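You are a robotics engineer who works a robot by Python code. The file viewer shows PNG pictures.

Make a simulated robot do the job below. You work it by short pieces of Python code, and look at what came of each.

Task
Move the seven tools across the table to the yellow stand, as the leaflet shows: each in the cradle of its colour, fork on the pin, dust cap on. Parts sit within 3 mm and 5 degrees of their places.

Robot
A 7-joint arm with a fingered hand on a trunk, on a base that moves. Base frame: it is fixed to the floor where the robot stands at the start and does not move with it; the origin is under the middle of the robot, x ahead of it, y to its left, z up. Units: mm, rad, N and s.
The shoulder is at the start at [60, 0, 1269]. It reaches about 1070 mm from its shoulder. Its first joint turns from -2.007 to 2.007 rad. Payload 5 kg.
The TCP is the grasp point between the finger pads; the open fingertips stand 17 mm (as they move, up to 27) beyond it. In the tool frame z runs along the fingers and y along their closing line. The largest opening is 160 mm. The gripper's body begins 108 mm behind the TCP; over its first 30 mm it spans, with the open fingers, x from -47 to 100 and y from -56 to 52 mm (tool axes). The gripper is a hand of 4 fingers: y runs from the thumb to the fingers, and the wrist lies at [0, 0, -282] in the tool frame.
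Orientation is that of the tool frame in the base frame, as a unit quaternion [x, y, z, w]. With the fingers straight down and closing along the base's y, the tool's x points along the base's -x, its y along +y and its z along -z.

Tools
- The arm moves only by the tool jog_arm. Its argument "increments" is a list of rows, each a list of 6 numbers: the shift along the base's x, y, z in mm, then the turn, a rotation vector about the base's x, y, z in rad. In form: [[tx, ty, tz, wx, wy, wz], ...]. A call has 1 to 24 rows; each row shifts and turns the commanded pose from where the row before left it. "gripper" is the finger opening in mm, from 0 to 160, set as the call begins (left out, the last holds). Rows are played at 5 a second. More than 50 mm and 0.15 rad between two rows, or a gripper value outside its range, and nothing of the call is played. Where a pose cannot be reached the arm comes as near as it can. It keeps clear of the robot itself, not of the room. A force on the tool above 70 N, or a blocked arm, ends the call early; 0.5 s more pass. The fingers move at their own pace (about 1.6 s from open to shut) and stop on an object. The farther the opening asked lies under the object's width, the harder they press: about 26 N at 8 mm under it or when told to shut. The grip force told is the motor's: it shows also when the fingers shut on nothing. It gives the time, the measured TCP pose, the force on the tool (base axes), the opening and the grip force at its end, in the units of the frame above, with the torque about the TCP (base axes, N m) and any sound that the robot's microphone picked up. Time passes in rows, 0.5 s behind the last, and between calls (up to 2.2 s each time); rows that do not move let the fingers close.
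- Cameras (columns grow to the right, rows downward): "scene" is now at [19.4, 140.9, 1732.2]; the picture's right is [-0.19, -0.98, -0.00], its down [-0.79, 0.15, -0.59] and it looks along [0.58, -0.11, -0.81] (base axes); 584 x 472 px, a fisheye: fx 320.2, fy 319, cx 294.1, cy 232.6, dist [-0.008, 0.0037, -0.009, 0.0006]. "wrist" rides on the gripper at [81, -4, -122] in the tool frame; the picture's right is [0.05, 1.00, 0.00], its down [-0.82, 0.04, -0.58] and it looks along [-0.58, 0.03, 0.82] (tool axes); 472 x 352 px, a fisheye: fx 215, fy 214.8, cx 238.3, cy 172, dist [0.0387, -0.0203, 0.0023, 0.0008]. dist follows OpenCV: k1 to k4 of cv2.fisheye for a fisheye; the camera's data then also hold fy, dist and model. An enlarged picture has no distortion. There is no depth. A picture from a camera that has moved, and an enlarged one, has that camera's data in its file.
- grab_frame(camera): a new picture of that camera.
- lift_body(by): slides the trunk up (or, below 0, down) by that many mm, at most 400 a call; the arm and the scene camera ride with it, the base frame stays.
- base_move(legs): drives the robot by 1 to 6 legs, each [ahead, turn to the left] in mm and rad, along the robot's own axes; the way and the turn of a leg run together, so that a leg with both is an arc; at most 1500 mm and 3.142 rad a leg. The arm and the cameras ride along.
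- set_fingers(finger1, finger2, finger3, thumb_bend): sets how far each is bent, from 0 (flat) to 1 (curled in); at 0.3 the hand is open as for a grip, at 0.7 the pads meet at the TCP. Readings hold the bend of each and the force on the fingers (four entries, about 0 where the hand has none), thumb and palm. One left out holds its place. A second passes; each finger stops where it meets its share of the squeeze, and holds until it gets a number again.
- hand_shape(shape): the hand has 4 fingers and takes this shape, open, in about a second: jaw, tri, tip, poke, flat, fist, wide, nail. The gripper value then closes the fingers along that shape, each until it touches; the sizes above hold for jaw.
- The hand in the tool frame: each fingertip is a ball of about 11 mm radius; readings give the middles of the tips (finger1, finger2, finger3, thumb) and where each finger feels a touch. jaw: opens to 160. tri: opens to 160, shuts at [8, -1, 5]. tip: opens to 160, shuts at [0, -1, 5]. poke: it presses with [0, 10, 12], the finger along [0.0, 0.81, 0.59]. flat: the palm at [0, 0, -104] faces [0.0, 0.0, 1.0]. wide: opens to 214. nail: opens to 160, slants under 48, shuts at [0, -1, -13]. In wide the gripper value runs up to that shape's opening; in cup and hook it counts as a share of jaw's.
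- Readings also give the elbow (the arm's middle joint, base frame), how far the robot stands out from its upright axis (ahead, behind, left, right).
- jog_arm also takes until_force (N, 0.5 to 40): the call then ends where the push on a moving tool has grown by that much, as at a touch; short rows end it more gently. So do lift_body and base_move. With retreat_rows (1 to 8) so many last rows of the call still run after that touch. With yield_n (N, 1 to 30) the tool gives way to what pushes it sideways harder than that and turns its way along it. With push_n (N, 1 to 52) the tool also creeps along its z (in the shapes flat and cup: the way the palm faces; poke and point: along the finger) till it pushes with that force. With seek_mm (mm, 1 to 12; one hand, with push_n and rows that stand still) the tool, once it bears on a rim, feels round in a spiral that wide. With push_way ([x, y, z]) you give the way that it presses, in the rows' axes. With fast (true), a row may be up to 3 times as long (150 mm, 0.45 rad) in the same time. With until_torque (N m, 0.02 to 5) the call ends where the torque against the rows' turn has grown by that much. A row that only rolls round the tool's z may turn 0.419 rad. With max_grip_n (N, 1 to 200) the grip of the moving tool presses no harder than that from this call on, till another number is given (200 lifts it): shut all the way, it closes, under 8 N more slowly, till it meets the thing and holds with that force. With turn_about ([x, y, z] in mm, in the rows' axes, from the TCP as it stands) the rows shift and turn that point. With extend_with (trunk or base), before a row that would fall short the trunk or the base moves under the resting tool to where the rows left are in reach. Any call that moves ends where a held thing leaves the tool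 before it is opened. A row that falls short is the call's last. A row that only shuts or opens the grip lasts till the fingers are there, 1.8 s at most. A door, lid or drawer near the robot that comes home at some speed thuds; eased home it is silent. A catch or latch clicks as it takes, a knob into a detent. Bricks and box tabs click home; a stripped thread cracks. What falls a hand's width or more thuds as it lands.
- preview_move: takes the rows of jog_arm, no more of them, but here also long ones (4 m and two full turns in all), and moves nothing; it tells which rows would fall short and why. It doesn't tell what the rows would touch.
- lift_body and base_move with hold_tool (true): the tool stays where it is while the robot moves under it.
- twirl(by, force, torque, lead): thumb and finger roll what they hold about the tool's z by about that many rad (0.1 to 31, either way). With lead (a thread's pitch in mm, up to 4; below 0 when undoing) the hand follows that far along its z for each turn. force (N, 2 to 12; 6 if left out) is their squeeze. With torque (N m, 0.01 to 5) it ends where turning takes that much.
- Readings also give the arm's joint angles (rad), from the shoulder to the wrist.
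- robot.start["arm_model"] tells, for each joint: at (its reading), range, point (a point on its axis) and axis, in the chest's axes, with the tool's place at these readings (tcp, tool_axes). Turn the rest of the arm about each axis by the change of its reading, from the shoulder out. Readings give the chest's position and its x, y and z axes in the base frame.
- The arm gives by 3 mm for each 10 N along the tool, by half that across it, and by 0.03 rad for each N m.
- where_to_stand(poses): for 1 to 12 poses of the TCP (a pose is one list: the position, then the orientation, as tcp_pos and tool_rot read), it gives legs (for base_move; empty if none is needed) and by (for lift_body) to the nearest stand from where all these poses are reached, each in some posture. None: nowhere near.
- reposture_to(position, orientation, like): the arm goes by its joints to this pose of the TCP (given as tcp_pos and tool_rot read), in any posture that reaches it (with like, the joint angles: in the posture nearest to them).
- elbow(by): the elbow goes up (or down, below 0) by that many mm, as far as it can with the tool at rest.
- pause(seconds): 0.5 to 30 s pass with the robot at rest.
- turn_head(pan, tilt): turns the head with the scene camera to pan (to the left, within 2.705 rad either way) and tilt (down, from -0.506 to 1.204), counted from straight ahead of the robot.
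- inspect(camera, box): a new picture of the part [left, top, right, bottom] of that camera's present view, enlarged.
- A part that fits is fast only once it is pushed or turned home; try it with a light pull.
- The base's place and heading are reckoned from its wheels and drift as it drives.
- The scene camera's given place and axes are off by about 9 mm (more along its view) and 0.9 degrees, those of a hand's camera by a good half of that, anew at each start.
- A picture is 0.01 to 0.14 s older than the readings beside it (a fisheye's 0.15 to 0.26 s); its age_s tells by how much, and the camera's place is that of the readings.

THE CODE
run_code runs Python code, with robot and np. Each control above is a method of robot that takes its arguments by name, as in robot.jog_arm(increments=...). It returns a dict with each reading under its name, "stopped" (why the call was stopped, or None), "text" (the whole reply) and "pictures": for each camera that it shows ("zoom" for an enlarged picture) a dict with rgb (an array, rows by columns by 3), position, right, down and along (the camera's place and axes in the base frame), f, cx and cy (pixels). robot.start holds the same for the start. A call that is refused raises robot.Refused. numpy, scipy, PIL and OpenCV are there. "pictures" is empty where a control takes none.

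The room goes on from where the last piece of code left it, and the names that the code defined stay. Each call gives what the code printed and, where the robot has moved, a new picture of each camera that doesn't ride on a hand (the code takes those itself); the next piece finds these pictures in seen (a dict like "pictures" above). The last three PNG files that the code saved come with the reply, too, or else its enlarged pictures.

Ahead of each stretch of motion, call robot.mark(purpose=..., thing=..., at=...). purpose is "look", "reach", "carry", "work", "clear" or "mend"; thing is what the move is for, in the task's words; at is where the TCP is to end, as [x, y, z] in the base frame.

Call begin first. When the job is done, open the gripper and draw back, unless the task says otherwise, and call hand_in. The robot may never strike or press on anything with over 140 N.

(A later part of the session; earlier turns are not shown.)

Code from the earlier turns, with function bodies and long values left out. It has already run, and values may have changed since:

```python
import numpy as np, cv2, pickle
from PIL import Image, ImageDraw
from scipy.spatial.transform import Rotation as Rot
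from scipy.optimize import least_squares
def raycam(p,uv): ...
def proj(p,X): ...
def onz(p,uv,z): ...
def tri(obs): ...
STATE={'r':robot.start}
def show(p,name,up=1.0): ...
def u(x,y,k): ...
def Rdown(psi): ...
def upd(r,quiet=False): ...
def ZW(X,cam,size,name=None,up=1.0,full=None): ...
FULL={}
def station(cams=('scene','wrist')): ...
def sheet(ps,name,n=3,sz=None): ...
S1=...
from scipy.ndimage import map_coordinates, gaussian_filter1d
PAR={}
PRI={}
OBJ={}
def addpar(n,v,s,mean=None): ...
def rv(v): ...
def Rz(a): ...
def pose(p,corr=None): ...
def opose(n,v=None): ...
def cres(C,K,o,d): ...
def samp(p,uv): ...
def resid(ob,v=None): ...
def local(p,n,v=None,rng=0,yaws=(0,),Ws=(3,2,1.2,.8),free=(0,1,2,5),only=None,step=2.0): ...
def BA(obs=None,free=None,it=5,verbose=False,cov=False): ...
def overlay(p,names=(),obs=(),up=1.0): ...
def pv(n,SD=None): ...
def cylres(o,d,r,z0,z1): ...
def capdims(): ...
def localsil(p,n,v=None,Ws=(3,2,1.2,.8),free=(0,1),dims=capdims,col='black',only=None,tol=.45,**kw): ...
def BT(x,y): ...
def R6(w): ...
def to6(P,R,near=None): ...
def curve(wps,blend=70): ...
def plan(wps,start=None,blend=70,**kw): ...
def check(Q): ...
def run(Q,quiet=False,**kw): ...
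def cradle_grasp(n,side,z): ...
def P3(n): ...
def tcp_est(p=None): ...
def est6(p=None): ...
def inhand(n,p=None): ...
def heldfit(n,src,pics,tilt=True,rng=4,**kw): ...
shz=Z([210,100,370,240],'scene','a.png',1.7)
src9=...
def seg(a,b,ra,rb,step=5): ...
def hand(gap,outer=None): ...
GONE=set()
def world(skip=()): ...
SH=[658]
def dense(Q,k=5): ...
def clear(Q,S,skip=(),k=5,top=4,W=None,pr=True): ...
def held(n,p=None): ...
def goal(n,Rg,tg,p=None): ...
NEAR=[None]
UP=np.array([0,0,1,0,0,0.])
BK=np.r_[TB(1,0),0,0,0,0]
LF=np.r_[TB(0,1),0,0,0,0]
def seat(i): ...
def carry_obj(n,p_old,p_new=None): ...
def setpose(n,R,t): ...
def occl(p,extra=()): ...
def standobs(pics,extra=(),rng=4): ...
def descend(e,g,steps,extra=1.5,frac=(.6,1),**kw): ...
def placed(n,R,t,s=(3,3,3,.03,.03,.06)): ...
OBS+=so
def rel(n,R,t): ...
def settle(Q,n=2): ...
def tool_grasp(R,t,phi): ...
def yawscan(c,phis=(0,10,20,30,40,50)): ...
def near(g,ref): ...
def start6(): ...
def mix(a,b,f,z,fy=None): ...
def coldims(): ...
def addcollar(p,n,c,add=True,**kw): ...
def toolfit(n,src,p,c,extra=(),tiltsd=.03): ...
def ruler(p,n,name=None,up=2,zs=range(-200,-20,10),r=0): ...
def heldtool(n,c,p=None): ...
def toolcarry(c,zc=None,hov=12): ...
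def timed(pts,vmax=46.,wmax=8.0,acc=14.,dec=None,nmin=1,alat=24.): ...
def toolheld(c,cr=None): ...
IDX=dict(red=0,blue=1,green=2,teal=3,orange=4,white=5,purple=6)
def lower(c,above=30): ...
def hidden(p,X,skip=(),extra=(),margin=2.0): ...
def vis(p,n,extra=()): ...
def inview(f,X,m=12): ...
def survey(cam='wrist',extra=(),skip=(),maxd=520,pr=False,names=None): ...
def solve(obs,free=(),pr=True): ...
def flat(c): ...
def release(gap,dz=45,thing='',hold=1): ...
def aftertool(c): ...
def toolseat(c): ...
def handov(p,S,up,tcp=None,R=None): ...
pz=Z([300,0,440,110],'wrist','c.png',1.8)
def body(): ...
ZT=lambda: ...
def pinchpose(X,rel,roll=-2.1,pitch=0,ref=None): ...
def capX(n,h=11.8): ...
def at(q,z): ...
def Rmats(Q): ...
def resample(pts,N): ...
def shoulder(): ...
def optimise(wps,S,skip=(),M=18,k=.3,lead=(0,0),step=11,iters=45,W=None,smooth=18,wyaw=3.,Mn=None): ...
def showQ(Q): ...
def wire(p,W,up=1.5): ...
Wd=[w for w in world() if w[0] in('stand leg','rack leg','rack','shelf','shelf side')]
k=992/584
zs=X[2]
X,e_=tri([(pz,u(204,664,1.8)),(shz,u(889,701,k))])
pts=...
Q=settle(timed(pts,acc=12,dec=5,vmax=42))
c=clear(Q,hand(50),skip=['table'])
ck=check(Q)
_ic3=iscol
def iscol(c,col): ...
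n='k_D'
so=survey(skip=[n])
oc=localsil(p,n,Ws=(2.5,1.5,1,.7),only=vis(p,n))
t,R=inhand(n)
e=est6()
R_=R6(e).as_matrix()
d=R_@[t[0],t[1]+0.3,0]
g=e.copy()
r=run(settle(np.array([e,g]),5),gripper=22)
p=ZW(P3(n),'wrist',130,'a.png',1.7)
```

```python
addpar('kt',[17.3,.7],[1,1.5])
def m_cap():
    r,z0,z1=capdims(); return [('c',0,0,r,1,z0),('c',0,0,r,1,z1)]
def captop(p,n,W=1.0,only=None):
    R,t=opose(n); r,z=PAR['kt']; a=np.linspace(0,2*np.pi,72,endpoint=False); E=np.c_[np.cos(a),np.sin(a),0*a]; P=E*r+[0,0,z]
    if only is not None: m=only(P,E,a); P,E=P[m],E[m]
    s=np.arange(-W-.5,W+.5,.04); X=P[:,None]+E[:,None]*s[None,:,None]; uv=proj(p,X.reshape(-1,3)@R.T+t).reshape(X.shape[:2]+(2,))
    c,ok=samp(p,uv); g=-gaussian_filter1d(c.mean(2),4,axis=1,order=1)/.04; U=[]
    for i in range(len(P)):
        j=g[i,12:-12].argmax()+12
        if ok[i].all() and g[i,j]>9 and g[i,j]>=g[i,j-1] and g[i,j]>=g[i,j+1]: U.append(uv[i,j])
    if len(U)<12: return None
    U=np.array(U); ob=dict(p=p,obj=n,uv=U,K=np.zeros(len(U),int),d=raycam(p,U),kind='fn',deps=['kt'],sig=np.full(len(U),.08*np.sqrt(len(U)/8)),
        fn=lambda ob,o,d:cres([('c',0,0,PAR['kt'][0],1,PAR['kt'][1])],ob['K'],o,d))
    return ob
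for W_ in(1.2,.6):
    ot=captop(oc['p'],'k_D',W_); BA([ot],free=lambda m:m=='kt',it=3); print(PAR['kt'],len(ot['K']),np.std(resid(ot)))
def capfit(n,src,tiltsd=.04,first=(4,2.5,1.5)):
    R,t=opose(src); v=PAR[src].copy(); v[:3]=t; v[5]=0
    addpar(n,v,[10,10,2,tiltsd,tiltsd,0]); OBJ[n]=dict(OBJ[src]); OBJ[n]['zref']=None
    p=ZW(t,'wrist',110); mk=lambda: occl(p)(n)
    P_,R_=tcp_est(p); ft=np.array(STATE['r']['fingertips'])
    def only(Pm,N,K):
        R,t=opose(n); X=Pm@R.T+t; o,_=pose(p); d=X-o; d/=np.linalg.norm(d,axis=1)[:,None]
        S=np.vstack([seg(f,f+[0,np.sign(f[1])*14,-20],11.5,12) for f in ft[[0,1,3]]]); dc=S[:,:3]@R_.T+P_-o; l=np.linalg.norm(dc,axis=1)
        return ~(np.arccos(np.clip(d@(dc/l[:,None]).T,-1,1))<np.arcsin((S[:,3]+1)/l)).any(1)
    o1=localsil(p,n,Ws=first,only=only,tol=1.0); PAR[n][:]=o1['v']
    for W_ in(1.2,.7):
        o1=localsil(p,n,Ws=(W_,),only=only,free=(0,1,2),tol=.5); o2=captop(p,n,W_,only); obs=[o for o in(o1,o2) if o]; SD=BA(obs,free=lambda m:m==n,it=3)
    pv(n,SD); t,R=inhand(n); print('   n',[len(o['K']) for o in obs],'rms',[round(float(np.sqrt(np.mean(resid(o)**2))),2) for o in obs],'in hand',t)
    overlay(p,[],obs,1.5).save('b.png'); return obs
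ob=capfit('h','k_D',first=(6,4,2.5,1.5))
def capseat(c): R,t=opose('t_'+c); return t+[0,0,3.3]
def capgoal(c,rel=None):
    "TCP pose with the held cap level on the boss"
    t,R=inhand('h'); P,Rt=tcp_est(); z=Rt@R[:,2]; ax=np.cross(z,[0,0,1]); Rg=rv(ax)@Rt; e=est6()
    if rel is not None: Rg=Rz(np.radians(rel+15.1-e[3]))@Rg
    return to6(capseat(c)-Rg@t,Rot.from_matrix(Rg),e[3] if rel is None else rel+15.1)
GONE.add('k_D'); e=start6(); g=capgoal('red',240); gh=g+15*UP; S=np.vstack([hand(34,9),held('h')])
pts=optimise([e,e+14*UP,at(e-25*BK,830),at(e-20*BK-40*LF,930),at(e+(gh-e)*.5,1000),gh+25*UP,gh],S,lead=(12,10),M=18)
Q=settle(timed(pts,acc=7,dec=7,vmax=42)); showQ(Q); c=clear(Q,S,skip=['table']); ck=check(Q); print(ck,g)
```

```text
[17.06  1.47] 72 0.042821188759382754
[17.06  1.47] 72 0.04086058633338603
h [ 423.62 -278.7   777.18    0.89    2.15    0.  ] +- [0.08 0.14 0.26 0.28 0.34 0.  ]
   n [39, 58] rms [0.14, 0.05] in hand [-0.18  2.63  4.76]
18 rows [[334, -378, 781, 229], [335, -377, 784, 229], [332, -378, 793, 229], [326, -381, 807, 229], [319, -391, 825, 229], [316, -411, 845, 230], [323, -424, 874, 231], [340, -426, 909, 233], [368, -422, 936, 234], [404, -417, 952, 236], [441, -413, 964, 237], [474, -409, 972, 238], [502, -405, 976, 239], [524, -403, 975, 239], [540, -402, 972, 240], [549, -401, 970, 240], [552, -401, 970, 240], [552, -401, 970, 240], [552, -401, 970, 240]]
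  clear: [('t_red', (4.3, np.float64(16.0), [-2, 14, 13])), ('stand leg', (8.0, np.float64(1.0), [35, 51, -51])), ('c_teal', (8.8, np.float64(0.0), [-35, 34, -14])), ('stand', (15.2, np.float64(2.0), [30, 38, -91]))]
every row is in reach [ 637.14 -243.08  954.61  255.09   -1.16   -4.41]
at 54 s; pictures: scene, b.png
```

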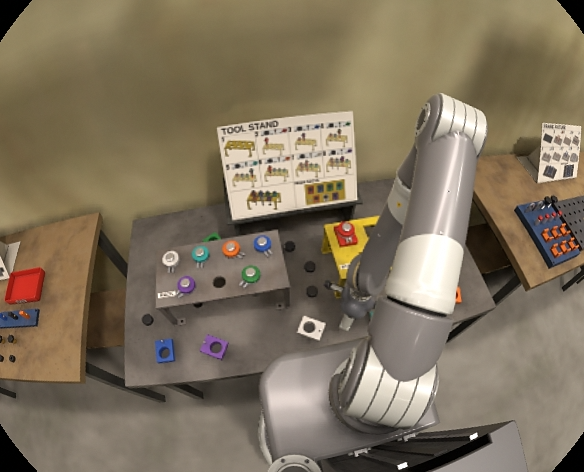

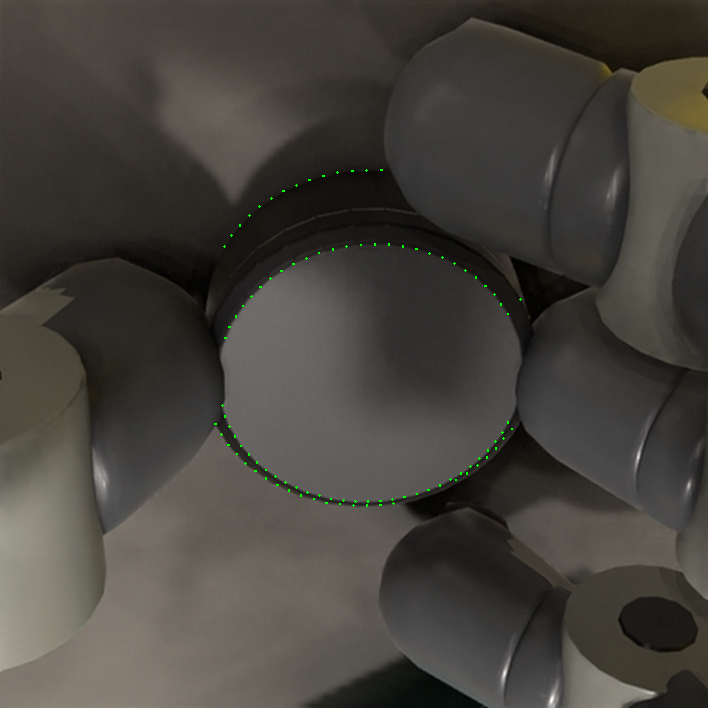

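```python
pts=optimise([e,e+14*UP,at(e-25*BK,830),at(e-20*BK-40*LF,930),at(e+(gh-e)*.5,1000),gh+34*UP,gh],S,lead=(12,13),M=20,k=.5)
Q=settle(timed(pts,acc=7,dec=7,vmax=42)); showQ(Q); c=clear(Q,S,skip=['table']); ck=check(Q); print(ck)
if ck.startswith('every') and c[0][1][0]>4:
    pg=FULL['wrist']; robot.mark(purpose='carry',thing='dust cap for the red tool',at=list(map(float,g[:3])))
    r=run(Q); print(r['fingertips'],r['finger forces']); station(); carry_obj('h',pg)
    so=survey(extra=[held('h')+[0,0,0,1]],skip=['t_red']); solve(so); ob=capfit('h','h'); print('goal-est',capgoal('red')-est6())
    p=ZW(P3('h'),'wrist',150); overlay(p,['t_red','c_red'],[],1.7).save('a.png')
```

```text
18 rows [[334, -378, 781, 229], [335, -377, 785, 229], [332, -378, 794, 229], [323, -380, 809, 228], [316, -391, 829, 228], [315, -416, 848, 228], [322, -429, 878, 229], [341, -430, 914, 231], [372, -426, 942, 233], [409, -420, 960, 235], [448, -415, 974, 236], [484, -410, 986, 237], [514, -406, 993, 239], [537, -402, 993, 239], [550, -401, 983, 240], [552, -401, 973, 240], [552, -401, 970, 240], [552, -401, 970, 240], [552, -401, 970, 240]]
  clear: [('t_red', (4.3, np.float64(16.0), [-2, 14, 13])), ('stand leg', (7.6, np.float64(1.0), [35, 51, -51])), ('c_teal', (8.8, np.float64(0.0), [-35, 34, -14])), ('stand', (14.9, np.float64(1.0), [30, 36, -100]))]
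every row is in reach
t 57.4 tcp [637.9, -243.9, 969.2] yaw -104.96 tilt [ 4.36 -0.98] F [0.2, 0.7, -0.9] T [0.01, 0.03, -0.01] gap 22.5 grip 0.0 | stopped: stopped in row 17: the held thing left the tool; the commanded pose is now the measured one
   extra {"joints allow a turn about the tool's z of": [4.189, -3.84], 'stopped in row 17': 'the held thing left the tool; the commanded pose is now the measured one'}
   rows 18 err [ 0.76 -0.82 -0.41 -0.05  0.18  0.05]
[[29.6, 22.4, 5.8], [0.1, 24.2, 7.1], [-30.0, 20.5, 6.0], [-0.1, -25.3, 4.6]] [0.1, 0.0, 0.0, 0.0, 0.0, 0.1]
st_wrist_57.4 [-0.47 -0.58  0.37 -0.01 -0.01  0.02] +- [0.07 0.05 0.07 0.01 0.01 0.01]
    [('c_red', 31, 0.35), ('c_white', 175, 0.16), ('k_B', 73, 0.06), ('k_C', 65, 0.09), ('stand', 284, 0.09), ('stand', 19, 0.15), ('stand', 17, 0.19)]
h [ 645.65 -242.17  963.14   -0.77    5.9     0.  ] +- [0.08 0.21 0.43 0.3  0.59 0.  ]
   n [19, 36] rms [0.32, 0.24] in hand [2.27 6.42 7.37]
goal-est [ -6.32  -1.95 -13.87  -0.08   0.76  -5.89]
at 57 s; pictures: scene, b.png, a.png
```

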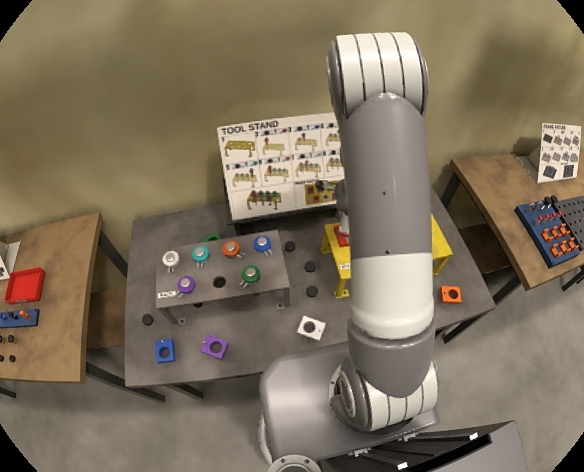

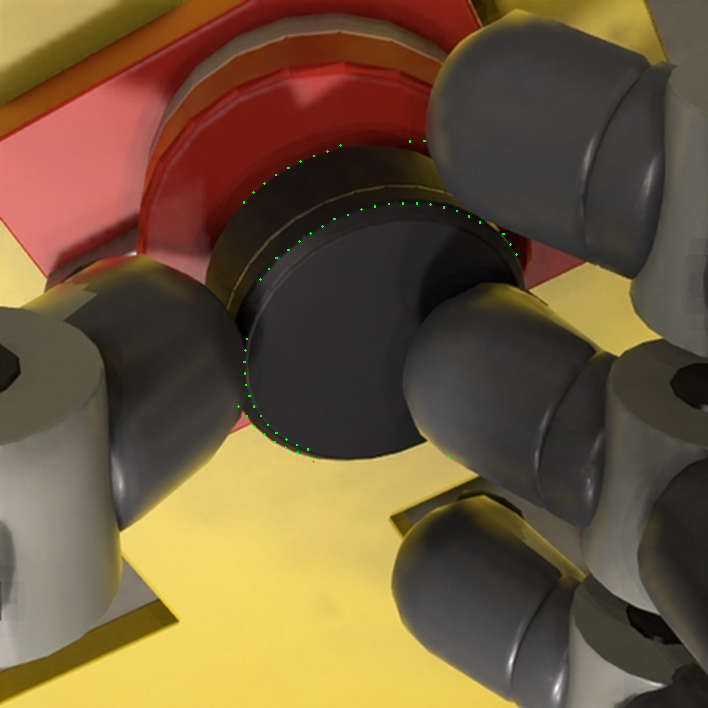

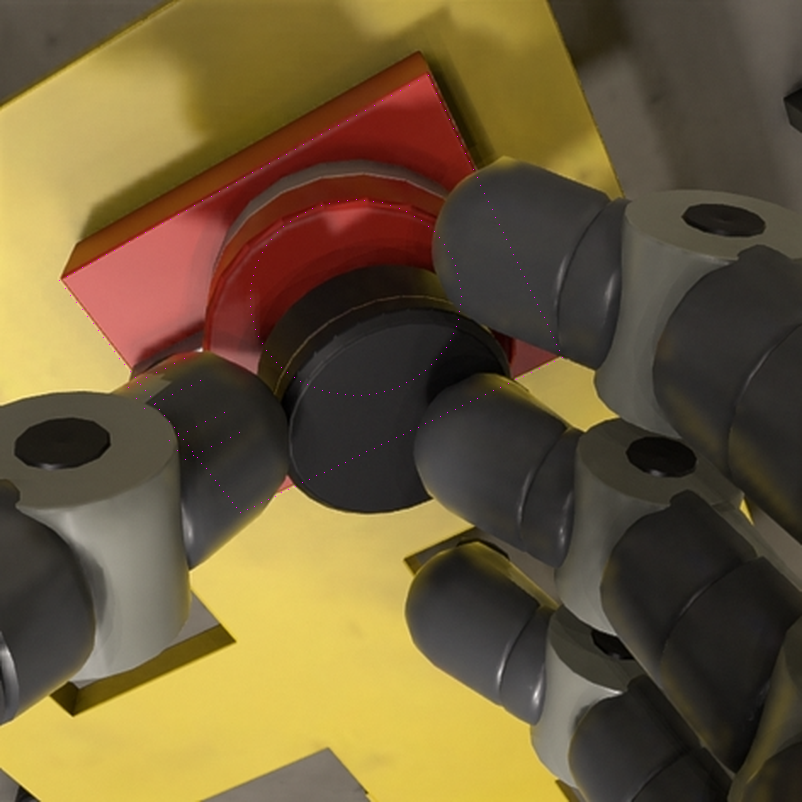

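```python
r=upd(robot.pause(seconds=0.5)); print(r['text']); station(); p=ZW(P3('t_red'),'wrist',130,'a.png',1.8); ps2=ZW(P3('t_red'),'scene',50,'b.png',1.3)
```

```text
t 58.0 tcp [637.6, -243.9, 969.6] yaw -104.96 tilt [ 4.36 -0.98] F [-1.1, 0.2, 0.0] T [0.0, -0.03, 0.01] gap 23.2 grip 0.1 | stopped: None
   extra {'mean force': [-0.16, -0.38, 0.11]}
t: 58.0
tcp_pos: [637.6, -243.9, 969.6]
tool_rot: [0.793, 0.609, 0.025, 0.03]
force: [-1.1, 0.2, 0.0]
mean force: [-0.16, -0.38, 0.11]
ft_torque: [0.0, -0.03, 0.01]
finger_gap: 23.2
grip_force: 0.1
shape: jaw
bend: [0.64, 0.64, 0.65, 0.64]
finger forces: [0.0, 0.1, 0.0, 0.1, 0.0, 0.0]
fingertips: [[30.4, 21.7, 7.4], [-0.8, 21.5, 5.4], [-30.0, 20.5, 6.0], [-0.2, -24.0, 4.9]]
joint angles: [-0.017, 0.625, -0.3, 1.99, 0.182, 0.574, -0.136]
elbow: [376.2, -192.2, 1563.1]
trunk travel left (down, up): [-878.0, 112.0]
robot x, y, heading: [67.8, -265.5, 0.256]
stands out: [637.0, 302.0, 345.0, 345.0]
chest position: [67.3, -264.9, 1267.7]
chest axes: [[0.9675, 0.2528, 0.0], [-0.2528, 0.9675, -0.0001], [0.0, 0.0001, 1.0]]
head pan, tilt: [-0.194, 0.939]
at 58 s; pictures: scene, a.png, b.png
```

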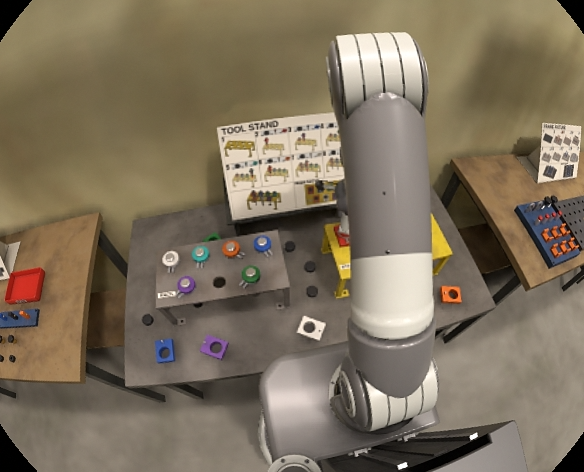

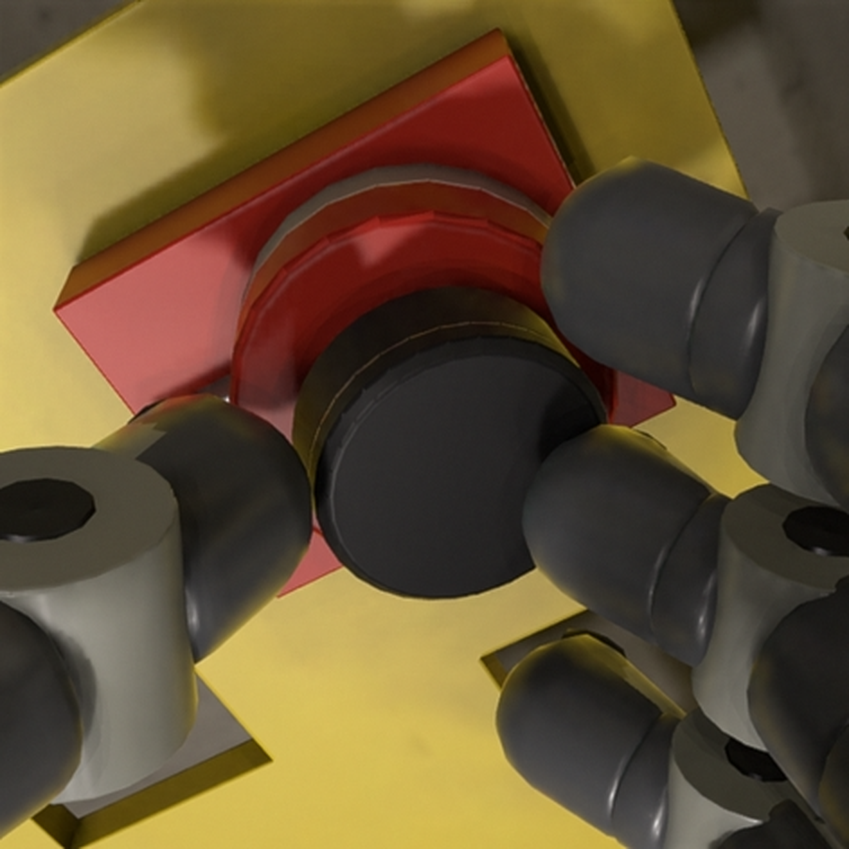

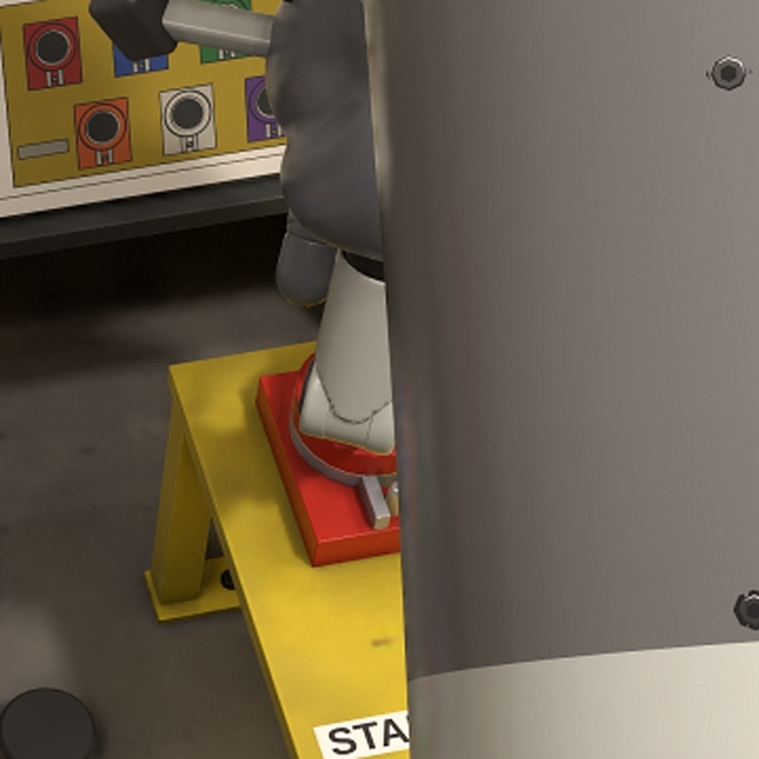

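```python
pc=p; so=survey(extra=[held('h')+[0,0,0,5]],skip=['t_red','c_red']); solve(so)
top=np.array([u(*q,1.8) for q in [(331,490),(345,425),(390,375),(440,355),(500,351),(560,375)]])
sil=np.array([u(*q,1.8) for q in [(295,430),(310,380),(350,328),(400,298),(460,287),(520,298),(350,567),(400,594),(440,599),(500,585),(600,400),(316,510)]])
def f(x):
    v=np.r_[x,0]; R,t=opose('h',v); o,Rc=pose(pc); oo=(o-t)@R
    return np.r_[cres([('c',0,0,17.06,1,1.47)],np.zeros(len(top),int),oo,raycam(pc,top)@Rc.T@R),cylres(oo,raycam(pc,sil)@Rc.T@R,*capdims())]
for ty in(.3,-.3):
    s=least_squares(f,np.r_[P3('t_red')+[6,0,9],0,ty]); print(s.x[:3]-P3('t_red'),np.degrees(s.x[3:]),np.std(s.fun))
    if ty>0: PAR['h'][:5]=s.x
PRI['h'][0][:]=PAR['h']; PRI['h'][1][3:5]=.2
for W_ in(.8,.5):
    mk=occl(pc)('h'); o1=localsil(pc,'h',Ws=(W_,),only=mk,free=(0,1,2),tol=.5); o2=captop(pc,'h',W_,mk); obs=[o for o in(o1,o2) if o]; SD=BA(obs,free=lambda m:m=='h',it=3)
pv('h',SD); print(P3('h')-P3('t_red'),inhand('h'),inhand('t_red')[0])
overlay(pc,['h'],obs,1.8).save('a.png')
```

```text
st_wrist_58.0 [ 0.26 -0.87 -0.4   0.01  0.02  0.01] +- [0.08 0.05 0.07 0.01 0.02 0.01]
    [('c_white', 176, 0.16), ('k_B', 73, 0.08), ('k_C', 64, 0.09), ('stand', 282, 0.09), ('stand', 20, 0.17), ('stand', 15, 0.13)]
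[ 3.62 -2.25  6.32] [1.44 9.14] 0.2728583585332696
[ 3.62 -2.25  6.32] [1.44 9.14] 0.27285835895452526
h [ 643.6  -245.59  955.15    5.     10.75    0.  ] +- [0.07 0.21 0.39 0.3  0.47 0.  ]
[ 3.61 -1.56  8.38] (array([-1.28,  4.15, 14.7 ]), array([[ 0.26,  0.97, -0.03],
       [ 0.93, -0.24,  0.28],
       [ 0.26, -0.1 , -0.96]])) [-0.73 -0.37 22.77]
at 58 s; pictures: a.png
```

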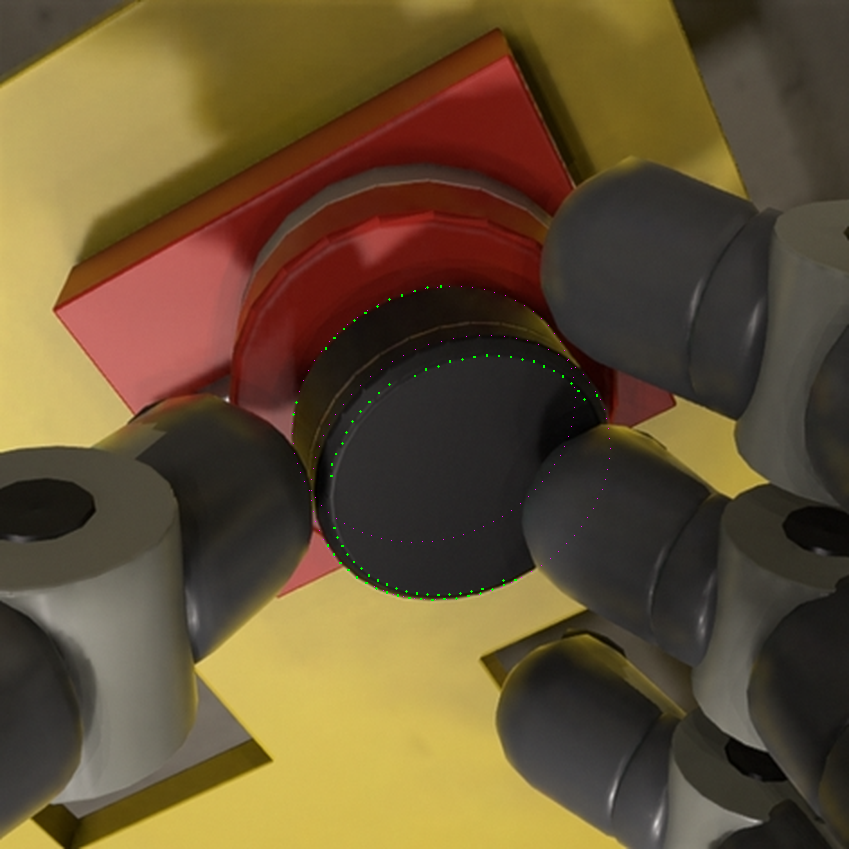

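```python
e=est6(); B=P3('t_red'); yaw=253.; Y=Rdown(yaw).apply([0,1,0])
a1=np.r_[B[:2]+Y[:2]*0,B[2]-9.3+18.5,yaw,0,0]; a2=a1.copy(); a2[:2]-=Y[:2]*8.9
pts=curve([e,a1,a2],3); Q=timed(pts,acc=2,dec=.6,vmax=4,alat=3); Q=settle(np.r_[[e],Q],2); print(len(Q)-1); clear(Q,hand(52))
robot.mark(purpose='mend',thing='dust cap for the red tool',at=list(map(float,a2[:3])))
r=run(Q,gripper=52,until_force=4); print(r['fingertips'],r['finger forces'])
station(); p=ZW(B,'wrist',130,'a.png',1.8)
```

```text
13
  clear: [('t_red', (2.2, np.float64(11.0), [0, 36, 6])), ('c_red', (17.5, np.float64(6.0), [0, -39, 4])), ('stand', (37.5, np.float64(7.0), [30, 36, 6])), ('stand leg', (53.1, np.float64(11.0), [30, 36, 6]))]
t 61.2 tcp [631.2, -242.6, 957.2] yaw -106.83 tilt [ 0.3  -0.21] F [1.3, 0.1, 0.0] T [-0.02, 0.0, 0.01] gap 51.8 grip 0.0 | stopped: None
   extra {'mean force': [0.54, -0.68, -0.29], 'touch': [None, [-0.1, 27.7, 7.2], None, None], "joints allow a turn about the tool's z of": [4.363, -3.665]}
   rows 13 err [-0.28 -1.18  1.23  0.17 -0.21 -0.3 ]
[[30.1, 35.6, 6.4], [0.5, 36.6, 7.1], [-30.3, 37.0, 6.1], [0.0, -38.5, 4.7]] [0.1, 0.9, 0.0, 0.0, 0.1, 0.0]
at 61 s; pictures: scene, a.png
```

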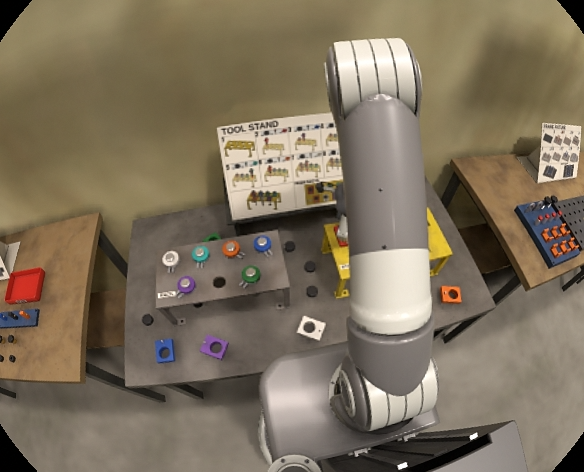

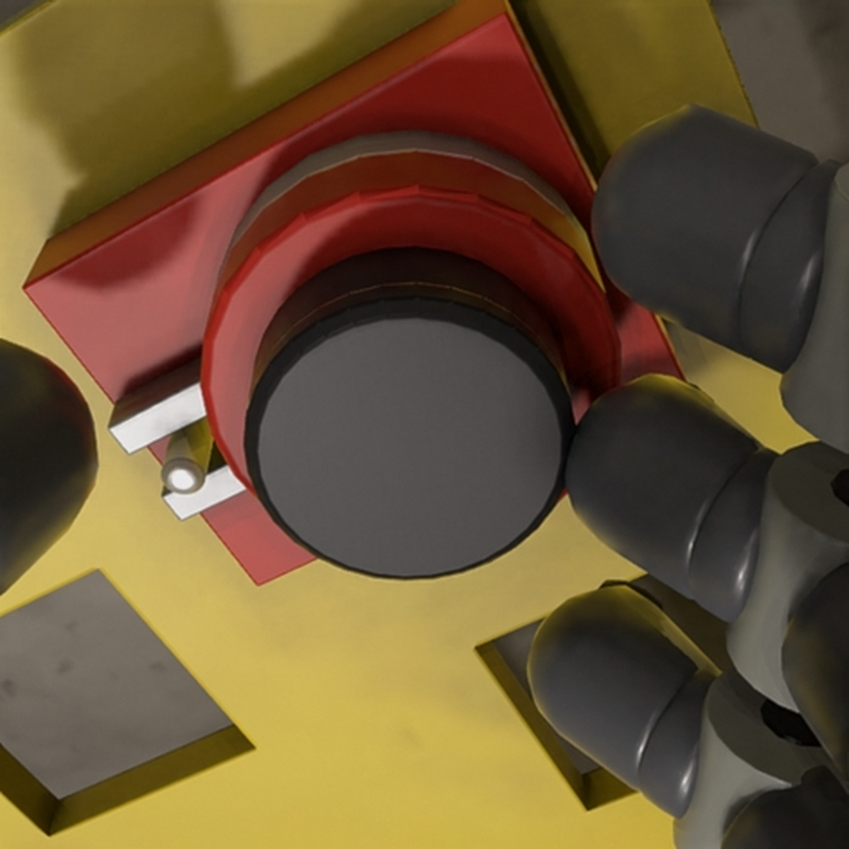

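```python
def aftercap(c,n,fresh=True):
    T='t_'+c
    if fresh: placed(n,np.eye(3),capseat(c),s=(3,3,4,.05,.05,0))
    p=ZW(P3(n),'wrist',120); so=survey(skip=[n,T]); 
    o3=localsil(p,T,Ws=(1.5,1),dims=coldims,col=c+'~',thr=5,only=vis(p,T)); o4=local(p,T,Ws=(1.5,1,.8),free=(0,1,5),step=1.0,only=vis(p,T))
    ex=[o for o in(o3,o4) if o]; OBS.extend(ex); solve(so+ex)
    o1=localsil(p,n,Ws=(3,2,1.2),only=vis(p,n),tol=1); PAR[n][:]=o1['v']
    for W_ in(1.2,.7):
        o1=localsil(p,n,Ws=(W_,),only=vis(p,n),free=(0,1,2),tol=.5); o2=captop(p,n,W_,vis(p,n)); obs=[o for o in(o1,o2) if o]; SD=BA(obs,free=lambda m:m==n,it=3)
    pv(n,SD); print('   cap less boss',P3(n)-P3(T),[len(o['K']) for o in obs]); overlay(p,[],obs+ex,1.5).save('b.png')
aftercap('red','k_D')
```

```text
st_wrist_61.2 [ 0.62 -1.13  0.12  0.05  0.01 -0.01] +- [0.04 0.04 0.05 0.01 0.01 0.01]
    [('c_red', 38, 0.36), ('c_white', 170, 0.16), ('k_B', 73, 0.11), ('k_C', 64, 0.16), ('stand', 294, 0.12), ('stand', 20, 0.27), ('stand', 13, 0.06), ('stand', 22, 0.08), ('t_red', 9, 0.34), ('t_red', 19, 0.28)]
k_D [ 639.47 -243.58  951.31   -0.11   -0.26    0.  ] +- [0.05 0.13 0.23 0.28 0.34 0.  ]
   cap less boss [-0.52  0.44  4.54] [62, 68]
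at 61 s; pictures: b.png
```

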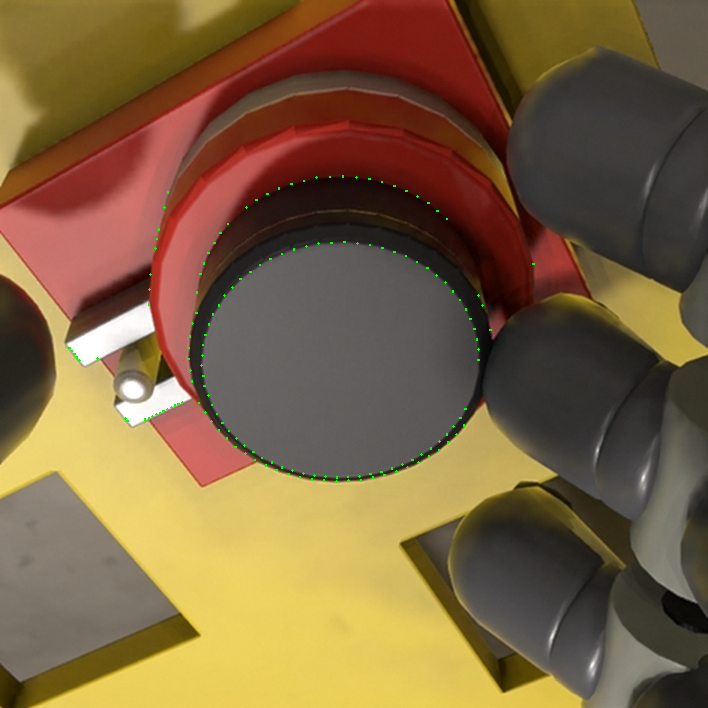

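```python
def capseat(c): R,t=opose('t_'+c); return t+[0,0,4.5]
e=est6(); K=P3('k_D'); Y=np.r_[R6(e).apply([0,1,0])[:2],0,0,0,0]; top=K[2]+1.47
a3=e.copy(); a3[:2]=K[:2]-Y[:2]*37.5; a3[2]=top+17-5
pts=curve([e,at(e+1.5*Y,top+17+5),at(a3,top+17+6),a3],[5,7]); Q=timed(pts,acc=3,dec=.8,vmax=5,alat=4); print(len(Q)-1)
robot.mark(purpose='work',thing='dust cap for the red tool',at=list(map(float,a3[:3])))
r=run(settle(Q,2),until_force=14); print(r['text'])
```

```text
16
t 65.0 tcp [604.4, -234.5, 969.2] yaw -106.83 tilt [ 0.59 -0.42] F [-1.2, 0.5, 10.2] T [-0.13, -0.33, 0.02] gap 51.8 grip 0.0 | stopped: None
   extra {'mean force': [0.39, -0.26, 8.94], 'touch': [None, [0.9, 33.6, 18.8], None, None], "joints allow a turn about the tool's z of": [4.363, -3.84], 'heard': 'snap'}
   rows 18 err [ 0.82 -1.79  4.42  0.02 -0.25 -0.34]
t: 65.0
tcp_pos: [604.4, -234.5, 969.2]
tool_rot: [0.803, 0.596, 0.002, 0.006]
force: [-1.2, 0.5, 10.2]
mean force: [0.39, -0.26, 8.94]
ft_torque: [-0.13, -0.33, 0.02]
finger_gap: 51.8
grip_force: 0.0
shape: jaw
bend: [0.57, 0.58, 0.57, 0.57]
finger forces: [0.0, 10.1, 0.0, 0.0, 0.0, 0.0]
fingertips: [[30.1, 35.6, 6.4], [-0.1, 35.6, 5.5], [-30.3, 37.0, 6.1], [0.0, -38.5, 4.7]]
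touch: [-, [0.9, 33.6, 18.8], -, -]
joint angles: [-0.042, 0.604, -0.307, 2.037, 0.169, 0.623, -0.105]
elbow: [371.7, -189.5, 1565.6]
joints allow a turn about the tool's z of: [4.363, -3.84]
trunk travel left (down, up): [-878.0, 112.0]
robot x, y, heading: [67.8, -265.5, 0.256]
stands out: [617.0, 302.0, 345.0, 345.0]
chest position: [68.3, -264.7, 1268.4]
chest axes: [[0.9675, 0.2529, 0.0004], [-0.2529, 0.9675, -0.0002], [-0.0005, 0.0, 1.0]]
head pan, tilt: [-0.194, 0.939]
heard: snap
at 65 s; pictures: scene
```

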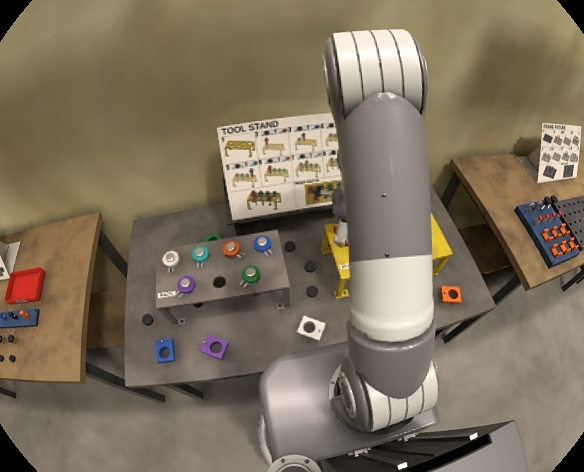

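```python
e=start6(); Q=settle(plan([e+30*UP],start=e,acc=10,dec=8),1)
robot.mark(purpose='clear',thing='dust cap for the red tool',at=list(map(float,Q[-1,:3])))
r=run(Q); station(); aftercap('red','k_D',False)
```

```text
t 66.3 tcp [602.7, -232.1, 996.1] yaw -106.83 tilt [-0.28 -0.2 ] F [-0.4, -1.1, -0.2] T [0.0, 0.0, -0.01] gap 51.8 grip 0.0 | stopped: None
   extra {"joints allow a turn about the tool's z of": [4.538, -3.84]}
   rows 5 err [-1.7   2.4  -3.1   0.    0.21  0.87]
st_wrist_66.3 [ 0.04 -0.29  0.88  0.12 -0.07  0.06] +- [0.06 0.04 0.06 0.01 0.01 0.01]
    [('c_red', 56, 0.4), ('c_white', 175, 0.12), ('k_B', 73, 0.08), ('k_C', 59, 0.16), ('stand', 284, 0.11), ('stand', 23, 0.14), ('t_red', 13, 0.27), ('t_red', 29, 0.15)]
k_D [ 639.71 -243.86  951.91   -0.24   -0.93    0.  ] +- [0.06 0.52 1.1  0.5  0.58 0.  ]
   cap less boss [-0.28  0.16  5.14] [29, 24]
at 66 s; pictures: scene, b.png
```

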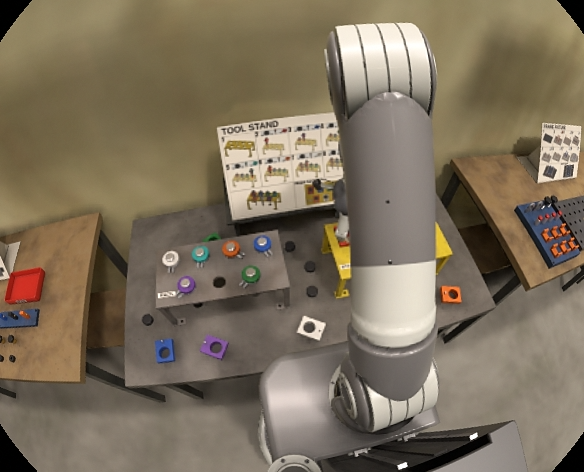

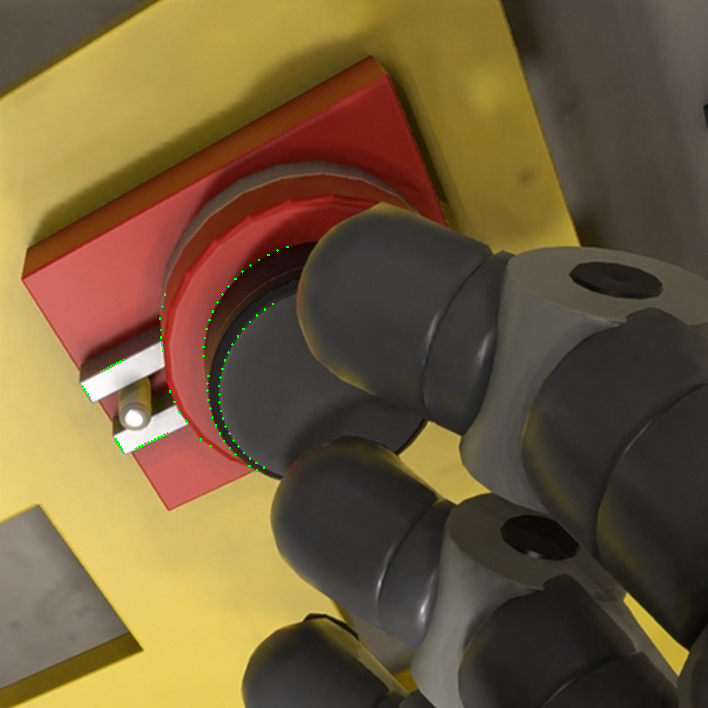

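```python
def refit(c,tsince):
    for n,s in(('c_'+c,(2,2,.1,.0005,.0005,.03)),('t_'+c,(2,2,.2,.0005,.0005,.03))):
        late=[o for o in OBS if o['obj']==n and o['p']['t']>=tsince]; placed(n,*opose(n),s=s)
        for o in late: o['obj']=n
refit('red',57); SD=BA(it=3); rel('c_red',*seat(0)); rel('t_red',*toolseat('red')); pv('wrist',SD); pv('stand',SD); pv('zc'); pv('cd')
def cgrasp(n,relplace=90):
    g=cradle_grasp(n,relplace-180,PAR['zc'][0]+1.6); g[3]=g[3]%360; return g
e=start6(); g=near(cgrasp('c_blue'),e[3]); print(e,g)
S=hand(86)
pts=optimise([e,at(e+(g-e)*.1,1010),at(e+(g-e)*.7,1000),at(g-20*BK,900),g+24*UP,g],S,lead=(0,24),M=25,k=.4,Mn={'table':1})
Q=settle(timed(pts,acc=16,dec=7,vmax=49),1); showQ(Q); c=clear(Q,S,skip=['table']); ck=check(Q); print(ck)
```

```text
c_red off [-0.11  1.25 -0.71] rot [-0.    0.04 -0.51]
t_red off [ 0.2  -0.48  0.14] rot [0.   0.02 0.29]
wrist [ 6.07  1.82  0.94 -0.57  0.84  0.01] +- [0.23 0.23 0.26 0.02 0.04 0.05]
stand [ 631.11 -391.67  901.96    0.      0.     15.54] +- [0.27 0.24 0.09 0.   0.   0.05]
zc [786.99] 
cd [28.78 42.85 28.83 18.91] 
[ 602.49 -232.74  995.11  253.09   -0.24    0.21] [247.21 292.   788.59 287.08   0.     0.  ]
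22 rows [[521, -382, 995, 238], [518, -375, 995, 238], [508, -355, 995, 239], [492, -322, 995, 241], [471, -281, 995, 243], [451, -239, 994, 245], [430, -197, 994, 247], [409, -154, 993, 250], [389, -112, 991, 252], [368, -71, 983, 254], [349, -30, 972, 256], [330, 11, 959, 258], [313, 52, 943, 260], [301, 92, 923, 262], [290, 132, 901, 263], [284, 167, 879, 265], [288, 193, 855, 268], [300, 208, 834, 270], [311, 216, 816, 272], [315, 218, 801, 272], [314, 217, 792, 272], [315, 218, 789, 272], [315, 218, 789, 272]]
  clear: [('rack leg', (1.9, np.float64(21.0), [-35, 72, -57])), ('c_blue', (6.0, np.float64(20.0), [0, 54, 6])), ('rack leg foot', (20.1, np.float64(21.0), [-30, 56, 2])), ('rack', (21.6, np.float64(17.8), [-30, 63, -69]))]
every row is in reach
at 66 s; pictures: scene
```

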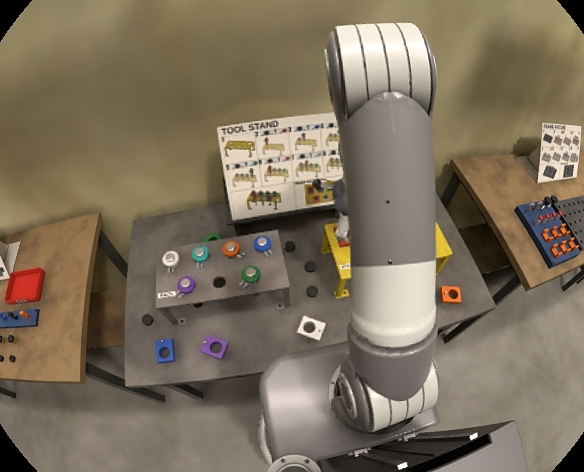

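```python
src9b=src9[src9.index('def world'):src9.index('SH=[658]')].replace("sx*91-9,sx*91+9,sy*186-9,sy*186+9","sx*90-8.3,sx*90+8.3,sy*185-8.3,sy*185+8.3").replace("-507,-43,905,918","-503,-41,898,912").replace("672,875,-72,-58","678,875,-72,-58").replace("672,875,-492,-478","678,875,-488,-472").replace("cyl(n,t,27,-30,-10)","cyl(n,t,26,-29.3,-9)").replace("cyl(n,t,19,-14,0)","cyl(n,t,19,-13.3,1.5)").replace("TB(673,-275),919","TB(673,-272),915")
exec(src9b); SH[0]=665
def go(wps,S,purpose,thing,gap=None,at_=None,lead=(0,24),M=25,k=.4,Mn=None,tk=None,nset=2,need=3.0,skip=(),dry=False,okskip=('table',),**kw):
    pts=optimise(wps,S,lead=lead,M=M,k=k,Mn={'table':1,**(Mn or {})},skip=skip); tk={**dict(acc=14,dec=7,vmax=48,wmax=8.4),**(tk or {})}
    Q=timed(pts,**tk); Q=settle(Q,nset if len(Q)-1+nset<=24 or len(Q)>25 else 25-len(Q)); showQ(Q); c=clear(Q,S,skip=list(okskip)+list(skip)); ck=check(Q); print('  ',ck)
    if dry or not ck.startswith('every') or c[0][1][0]<need: print('NOT RUN'); return None
    robot.mark(purpose=purpose,thing=thing,at=[float(x) for x in (Q[-1,:3] if at_ is None else at_[:3])])
    if gap is not None: kw['gripper']=gap
    return run(Q,**kw)
g=near(cgrasp('c_blue'),e[3])-0.5*BK
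r=go([e,at(e+(g-e)*.1,1010),at(e+(g-e)*.7,1000),at(g-20*BK,900),g+24*UP,g],hand(82),'reach','blue cradle',82)
def lookc(n):
    station(); so=survey(maxd=450); solve(so); t,R=inhand(n); c=t+R@[7,0,0]; print('block centre in hand',c,'yaw off %.2f'%np.degrees(np.arctan(R[0,0]/R[1,0]))); ZW(P3(n),'wrist',200,'a.png',1.5); return c,R
if r: c,R=lookc('c_blue')
```

```text
23 rows [[521, -382, 995, 238], [518, -376, 995, 238], [509, -358, 996, 239], [495, -328, 996, 241], [475, -287, 996, 243], [454, -245, 996, 245], [434, -203, 995, 247], [413, -161, 994, 250], [393, -119, 992, 252], [373, -77, 985, 254], [353, -36, 974, 256], [334, 5, 961, 258], [318, 46, 946, 260], [305, 87, 927, 262], [295, 127, 905, 264], [287, 164, 882, 266], [288, 192, 859, 268], [299, 208, 836, 270], [310, 216, 818, 272], [314, 218, 802, 272], [314, 217, 792, 272], [314, 218, 789, 272], [314, 218, 789, 272], [314, 218, 789, 272]]
  clear: [('c_blue', (3.5, np.float64(20.0), [0, 52, 6])), ('rack leg', (5.3, np.float64(21.0), [-35, 70, -57])), ('rack leg foot', (22.2, np.float64(21.0), [-30, 54, 2])), ('rack', (22.7, np.float64(17.6), [-30, 65, -65]))]
   every row is in reach
t 70.9 tcp [245.7, 292.7, 787.6] yaw -73.01 tilt [-0.05  0.32] F [0.3, 0.5, -1.5] T [0.01, 0.01, 0.0] gap 81.0 grip 0.1 | stopped: None
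   extra {'mean force': [0.42, 0.0, 0.07], "joints allow a turn about the tool's z of": [3.142, -4.538]}
   rows 23 err [-1.02  0.83 -0.99 -0.09  0.32  0.05]
st_wrist_70.9 [ 0.17 -1.69 -0.21 -0.08  0.11 -0.  ] +- [0.11 0.06 0.09 0.02 0.04 0.02]
    [('c_purple', 117, 0.17), ('c_blue', 97, 0.17), ('k_A', 78, 0.17)]
block centre in hand [-0.55  1.49  0.88] yaw off 0.02
at 71 s; pictures: scene, a.png
```

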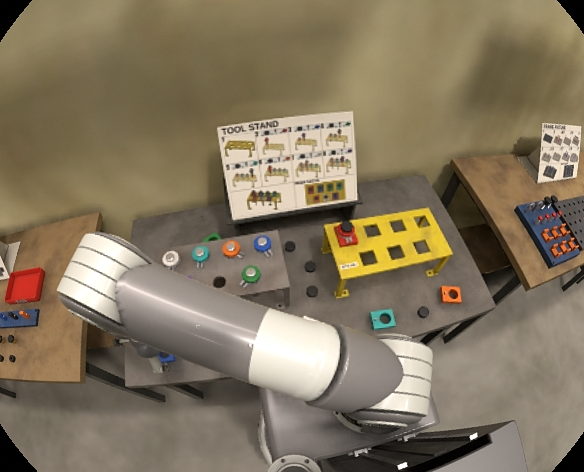

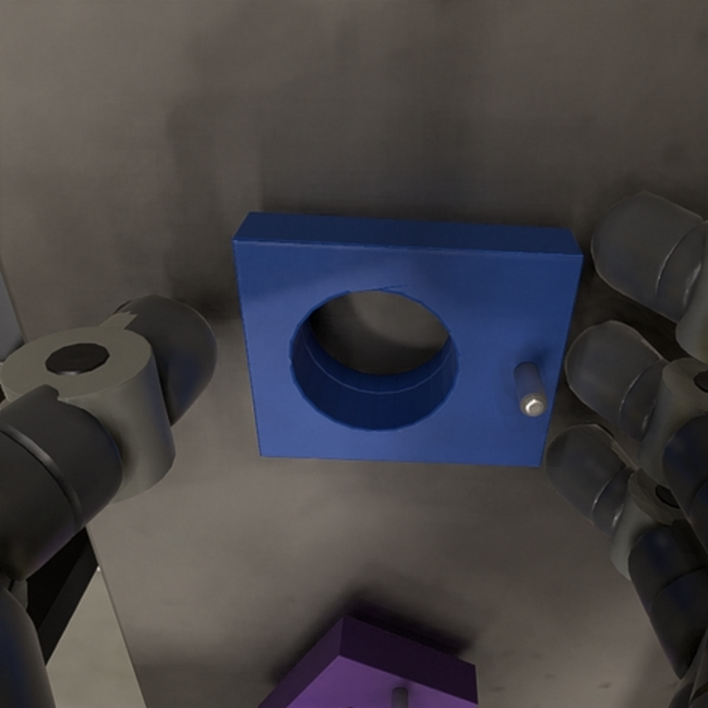

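```python
def closec(n,c,R):
    e=est6(); g=e.copy(); d=R6(e).apply([c[0],c[1]+.6,0]); g[:2]+=d[:2]; g[2]+=1.6-c[2]
    robot.mark(purpose='reach',thing=n[2:]+' cradle',at=[float(x) for x in g[:3]])
    r=run(settle(np.array([e,g]),2),gripper=61); print(r['finger forces'])
    station(); ob=heldfit('h',n,[ZW(P3(n),'wrist',170)]); t,R=inhand('h'); print('   block centre in hand',t+R@[7,0,0],len(ob[0]['K'])); GONE.add(n)
closec('c_blue',c,R)
def cgoal(c,rel):
    NEAR[0]=rel+15.1; g=goal('h',*seat(IDX[c])); NEAR[0]=None; return g
e=start6(); g=cgoal('blue',90); g[4:]=0; gh=g+16*UP; S=np.vstack([hand(67),held('h')])
wps=[e,e+15*UP,at(e-25*BK,860),mix(e-25*BK,gh,.08,1000,.15),mix(e,gh,.85,1010,.95),gh+25*UP,gh]
r=go(wps,S,'carry','blue cradle',lead=(12,13),at_=g,tk=dict(acc=13,dec=9,wmax=11,vmax=55),dry=True)
```

```text
t 72.0 tcp [249.2, 290.2, 788.3] yaw -73.01 tilt [-0.05  0.32] F [-0.5, 0.4, 0.5] T [-0.01, 0.04, -0.02] gap 66.4 grip 24.5 | stopped: None
   extra {'mean force': [-0.27, -0.01, 0.2], 'touch': [[29.2, 35.7, 5.9], [-0.2, 36.1, 5.6], [-29.0, 36.0, 5.9], [-0.5, -35.7, 3.7]], "joints allow a turn about the tool's z of": [3.142, -4.538]}
   rows 3 err [ 1.45 -1.96 -0.3  -0.07  0.13 -0.17]
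[5.2, 5.4, 4.3, 0.0, 15.1, 0.0]
h [241.3  289.14 787.23   0.11  -0.05  17.42] +- [0.05 0.07 0.11 0.15 0.21 0.11]
   block centre in hand [-0.88 -1.79  2.02] 107
24 rows [[317, 217, 789, 272], [317, 217, 795, 272], [310, 213, 812, 271], [298, 195, 834, 266], [292, 160, 857, 257], [293, 118, 878, 246], [298, 76, 897, 235], [304, 33, 914, 225], [315, -10, 929, 214], [328, -53, 943, 203], [344, -97, 955, 192], [363, -142, 964, 181], [382, -186, 972, 170], [402, -231, 978, 160], [421, -276, 984, 149], [441, -320, 990, 138], [461, -365, 996, 127], [481, -409, 1000, 116], [500, -446, 1001, 107], [519, -472, 991, 99], [536, -487, 972, 93], [545, -494, 953, 90], [546, -496, 940, 90], [546, -496, 936, 90], [546, -496, 936, 90]]
  clear: [('rack leg', (7.3, np.float64(1.0), [-35, 66, -57])), ('stand', (7.9, np.float64(23.0), [20, -30, 23])), ('k_D', (22.5, np.float64(18.6), [-22, -30, 23])), ('rack', (24.2, np.float64(4.4), [35, 66, -57]))]
   every row is in reach
NOT RUN
at 72 s; pictures: scene, 329_zoom.png
```

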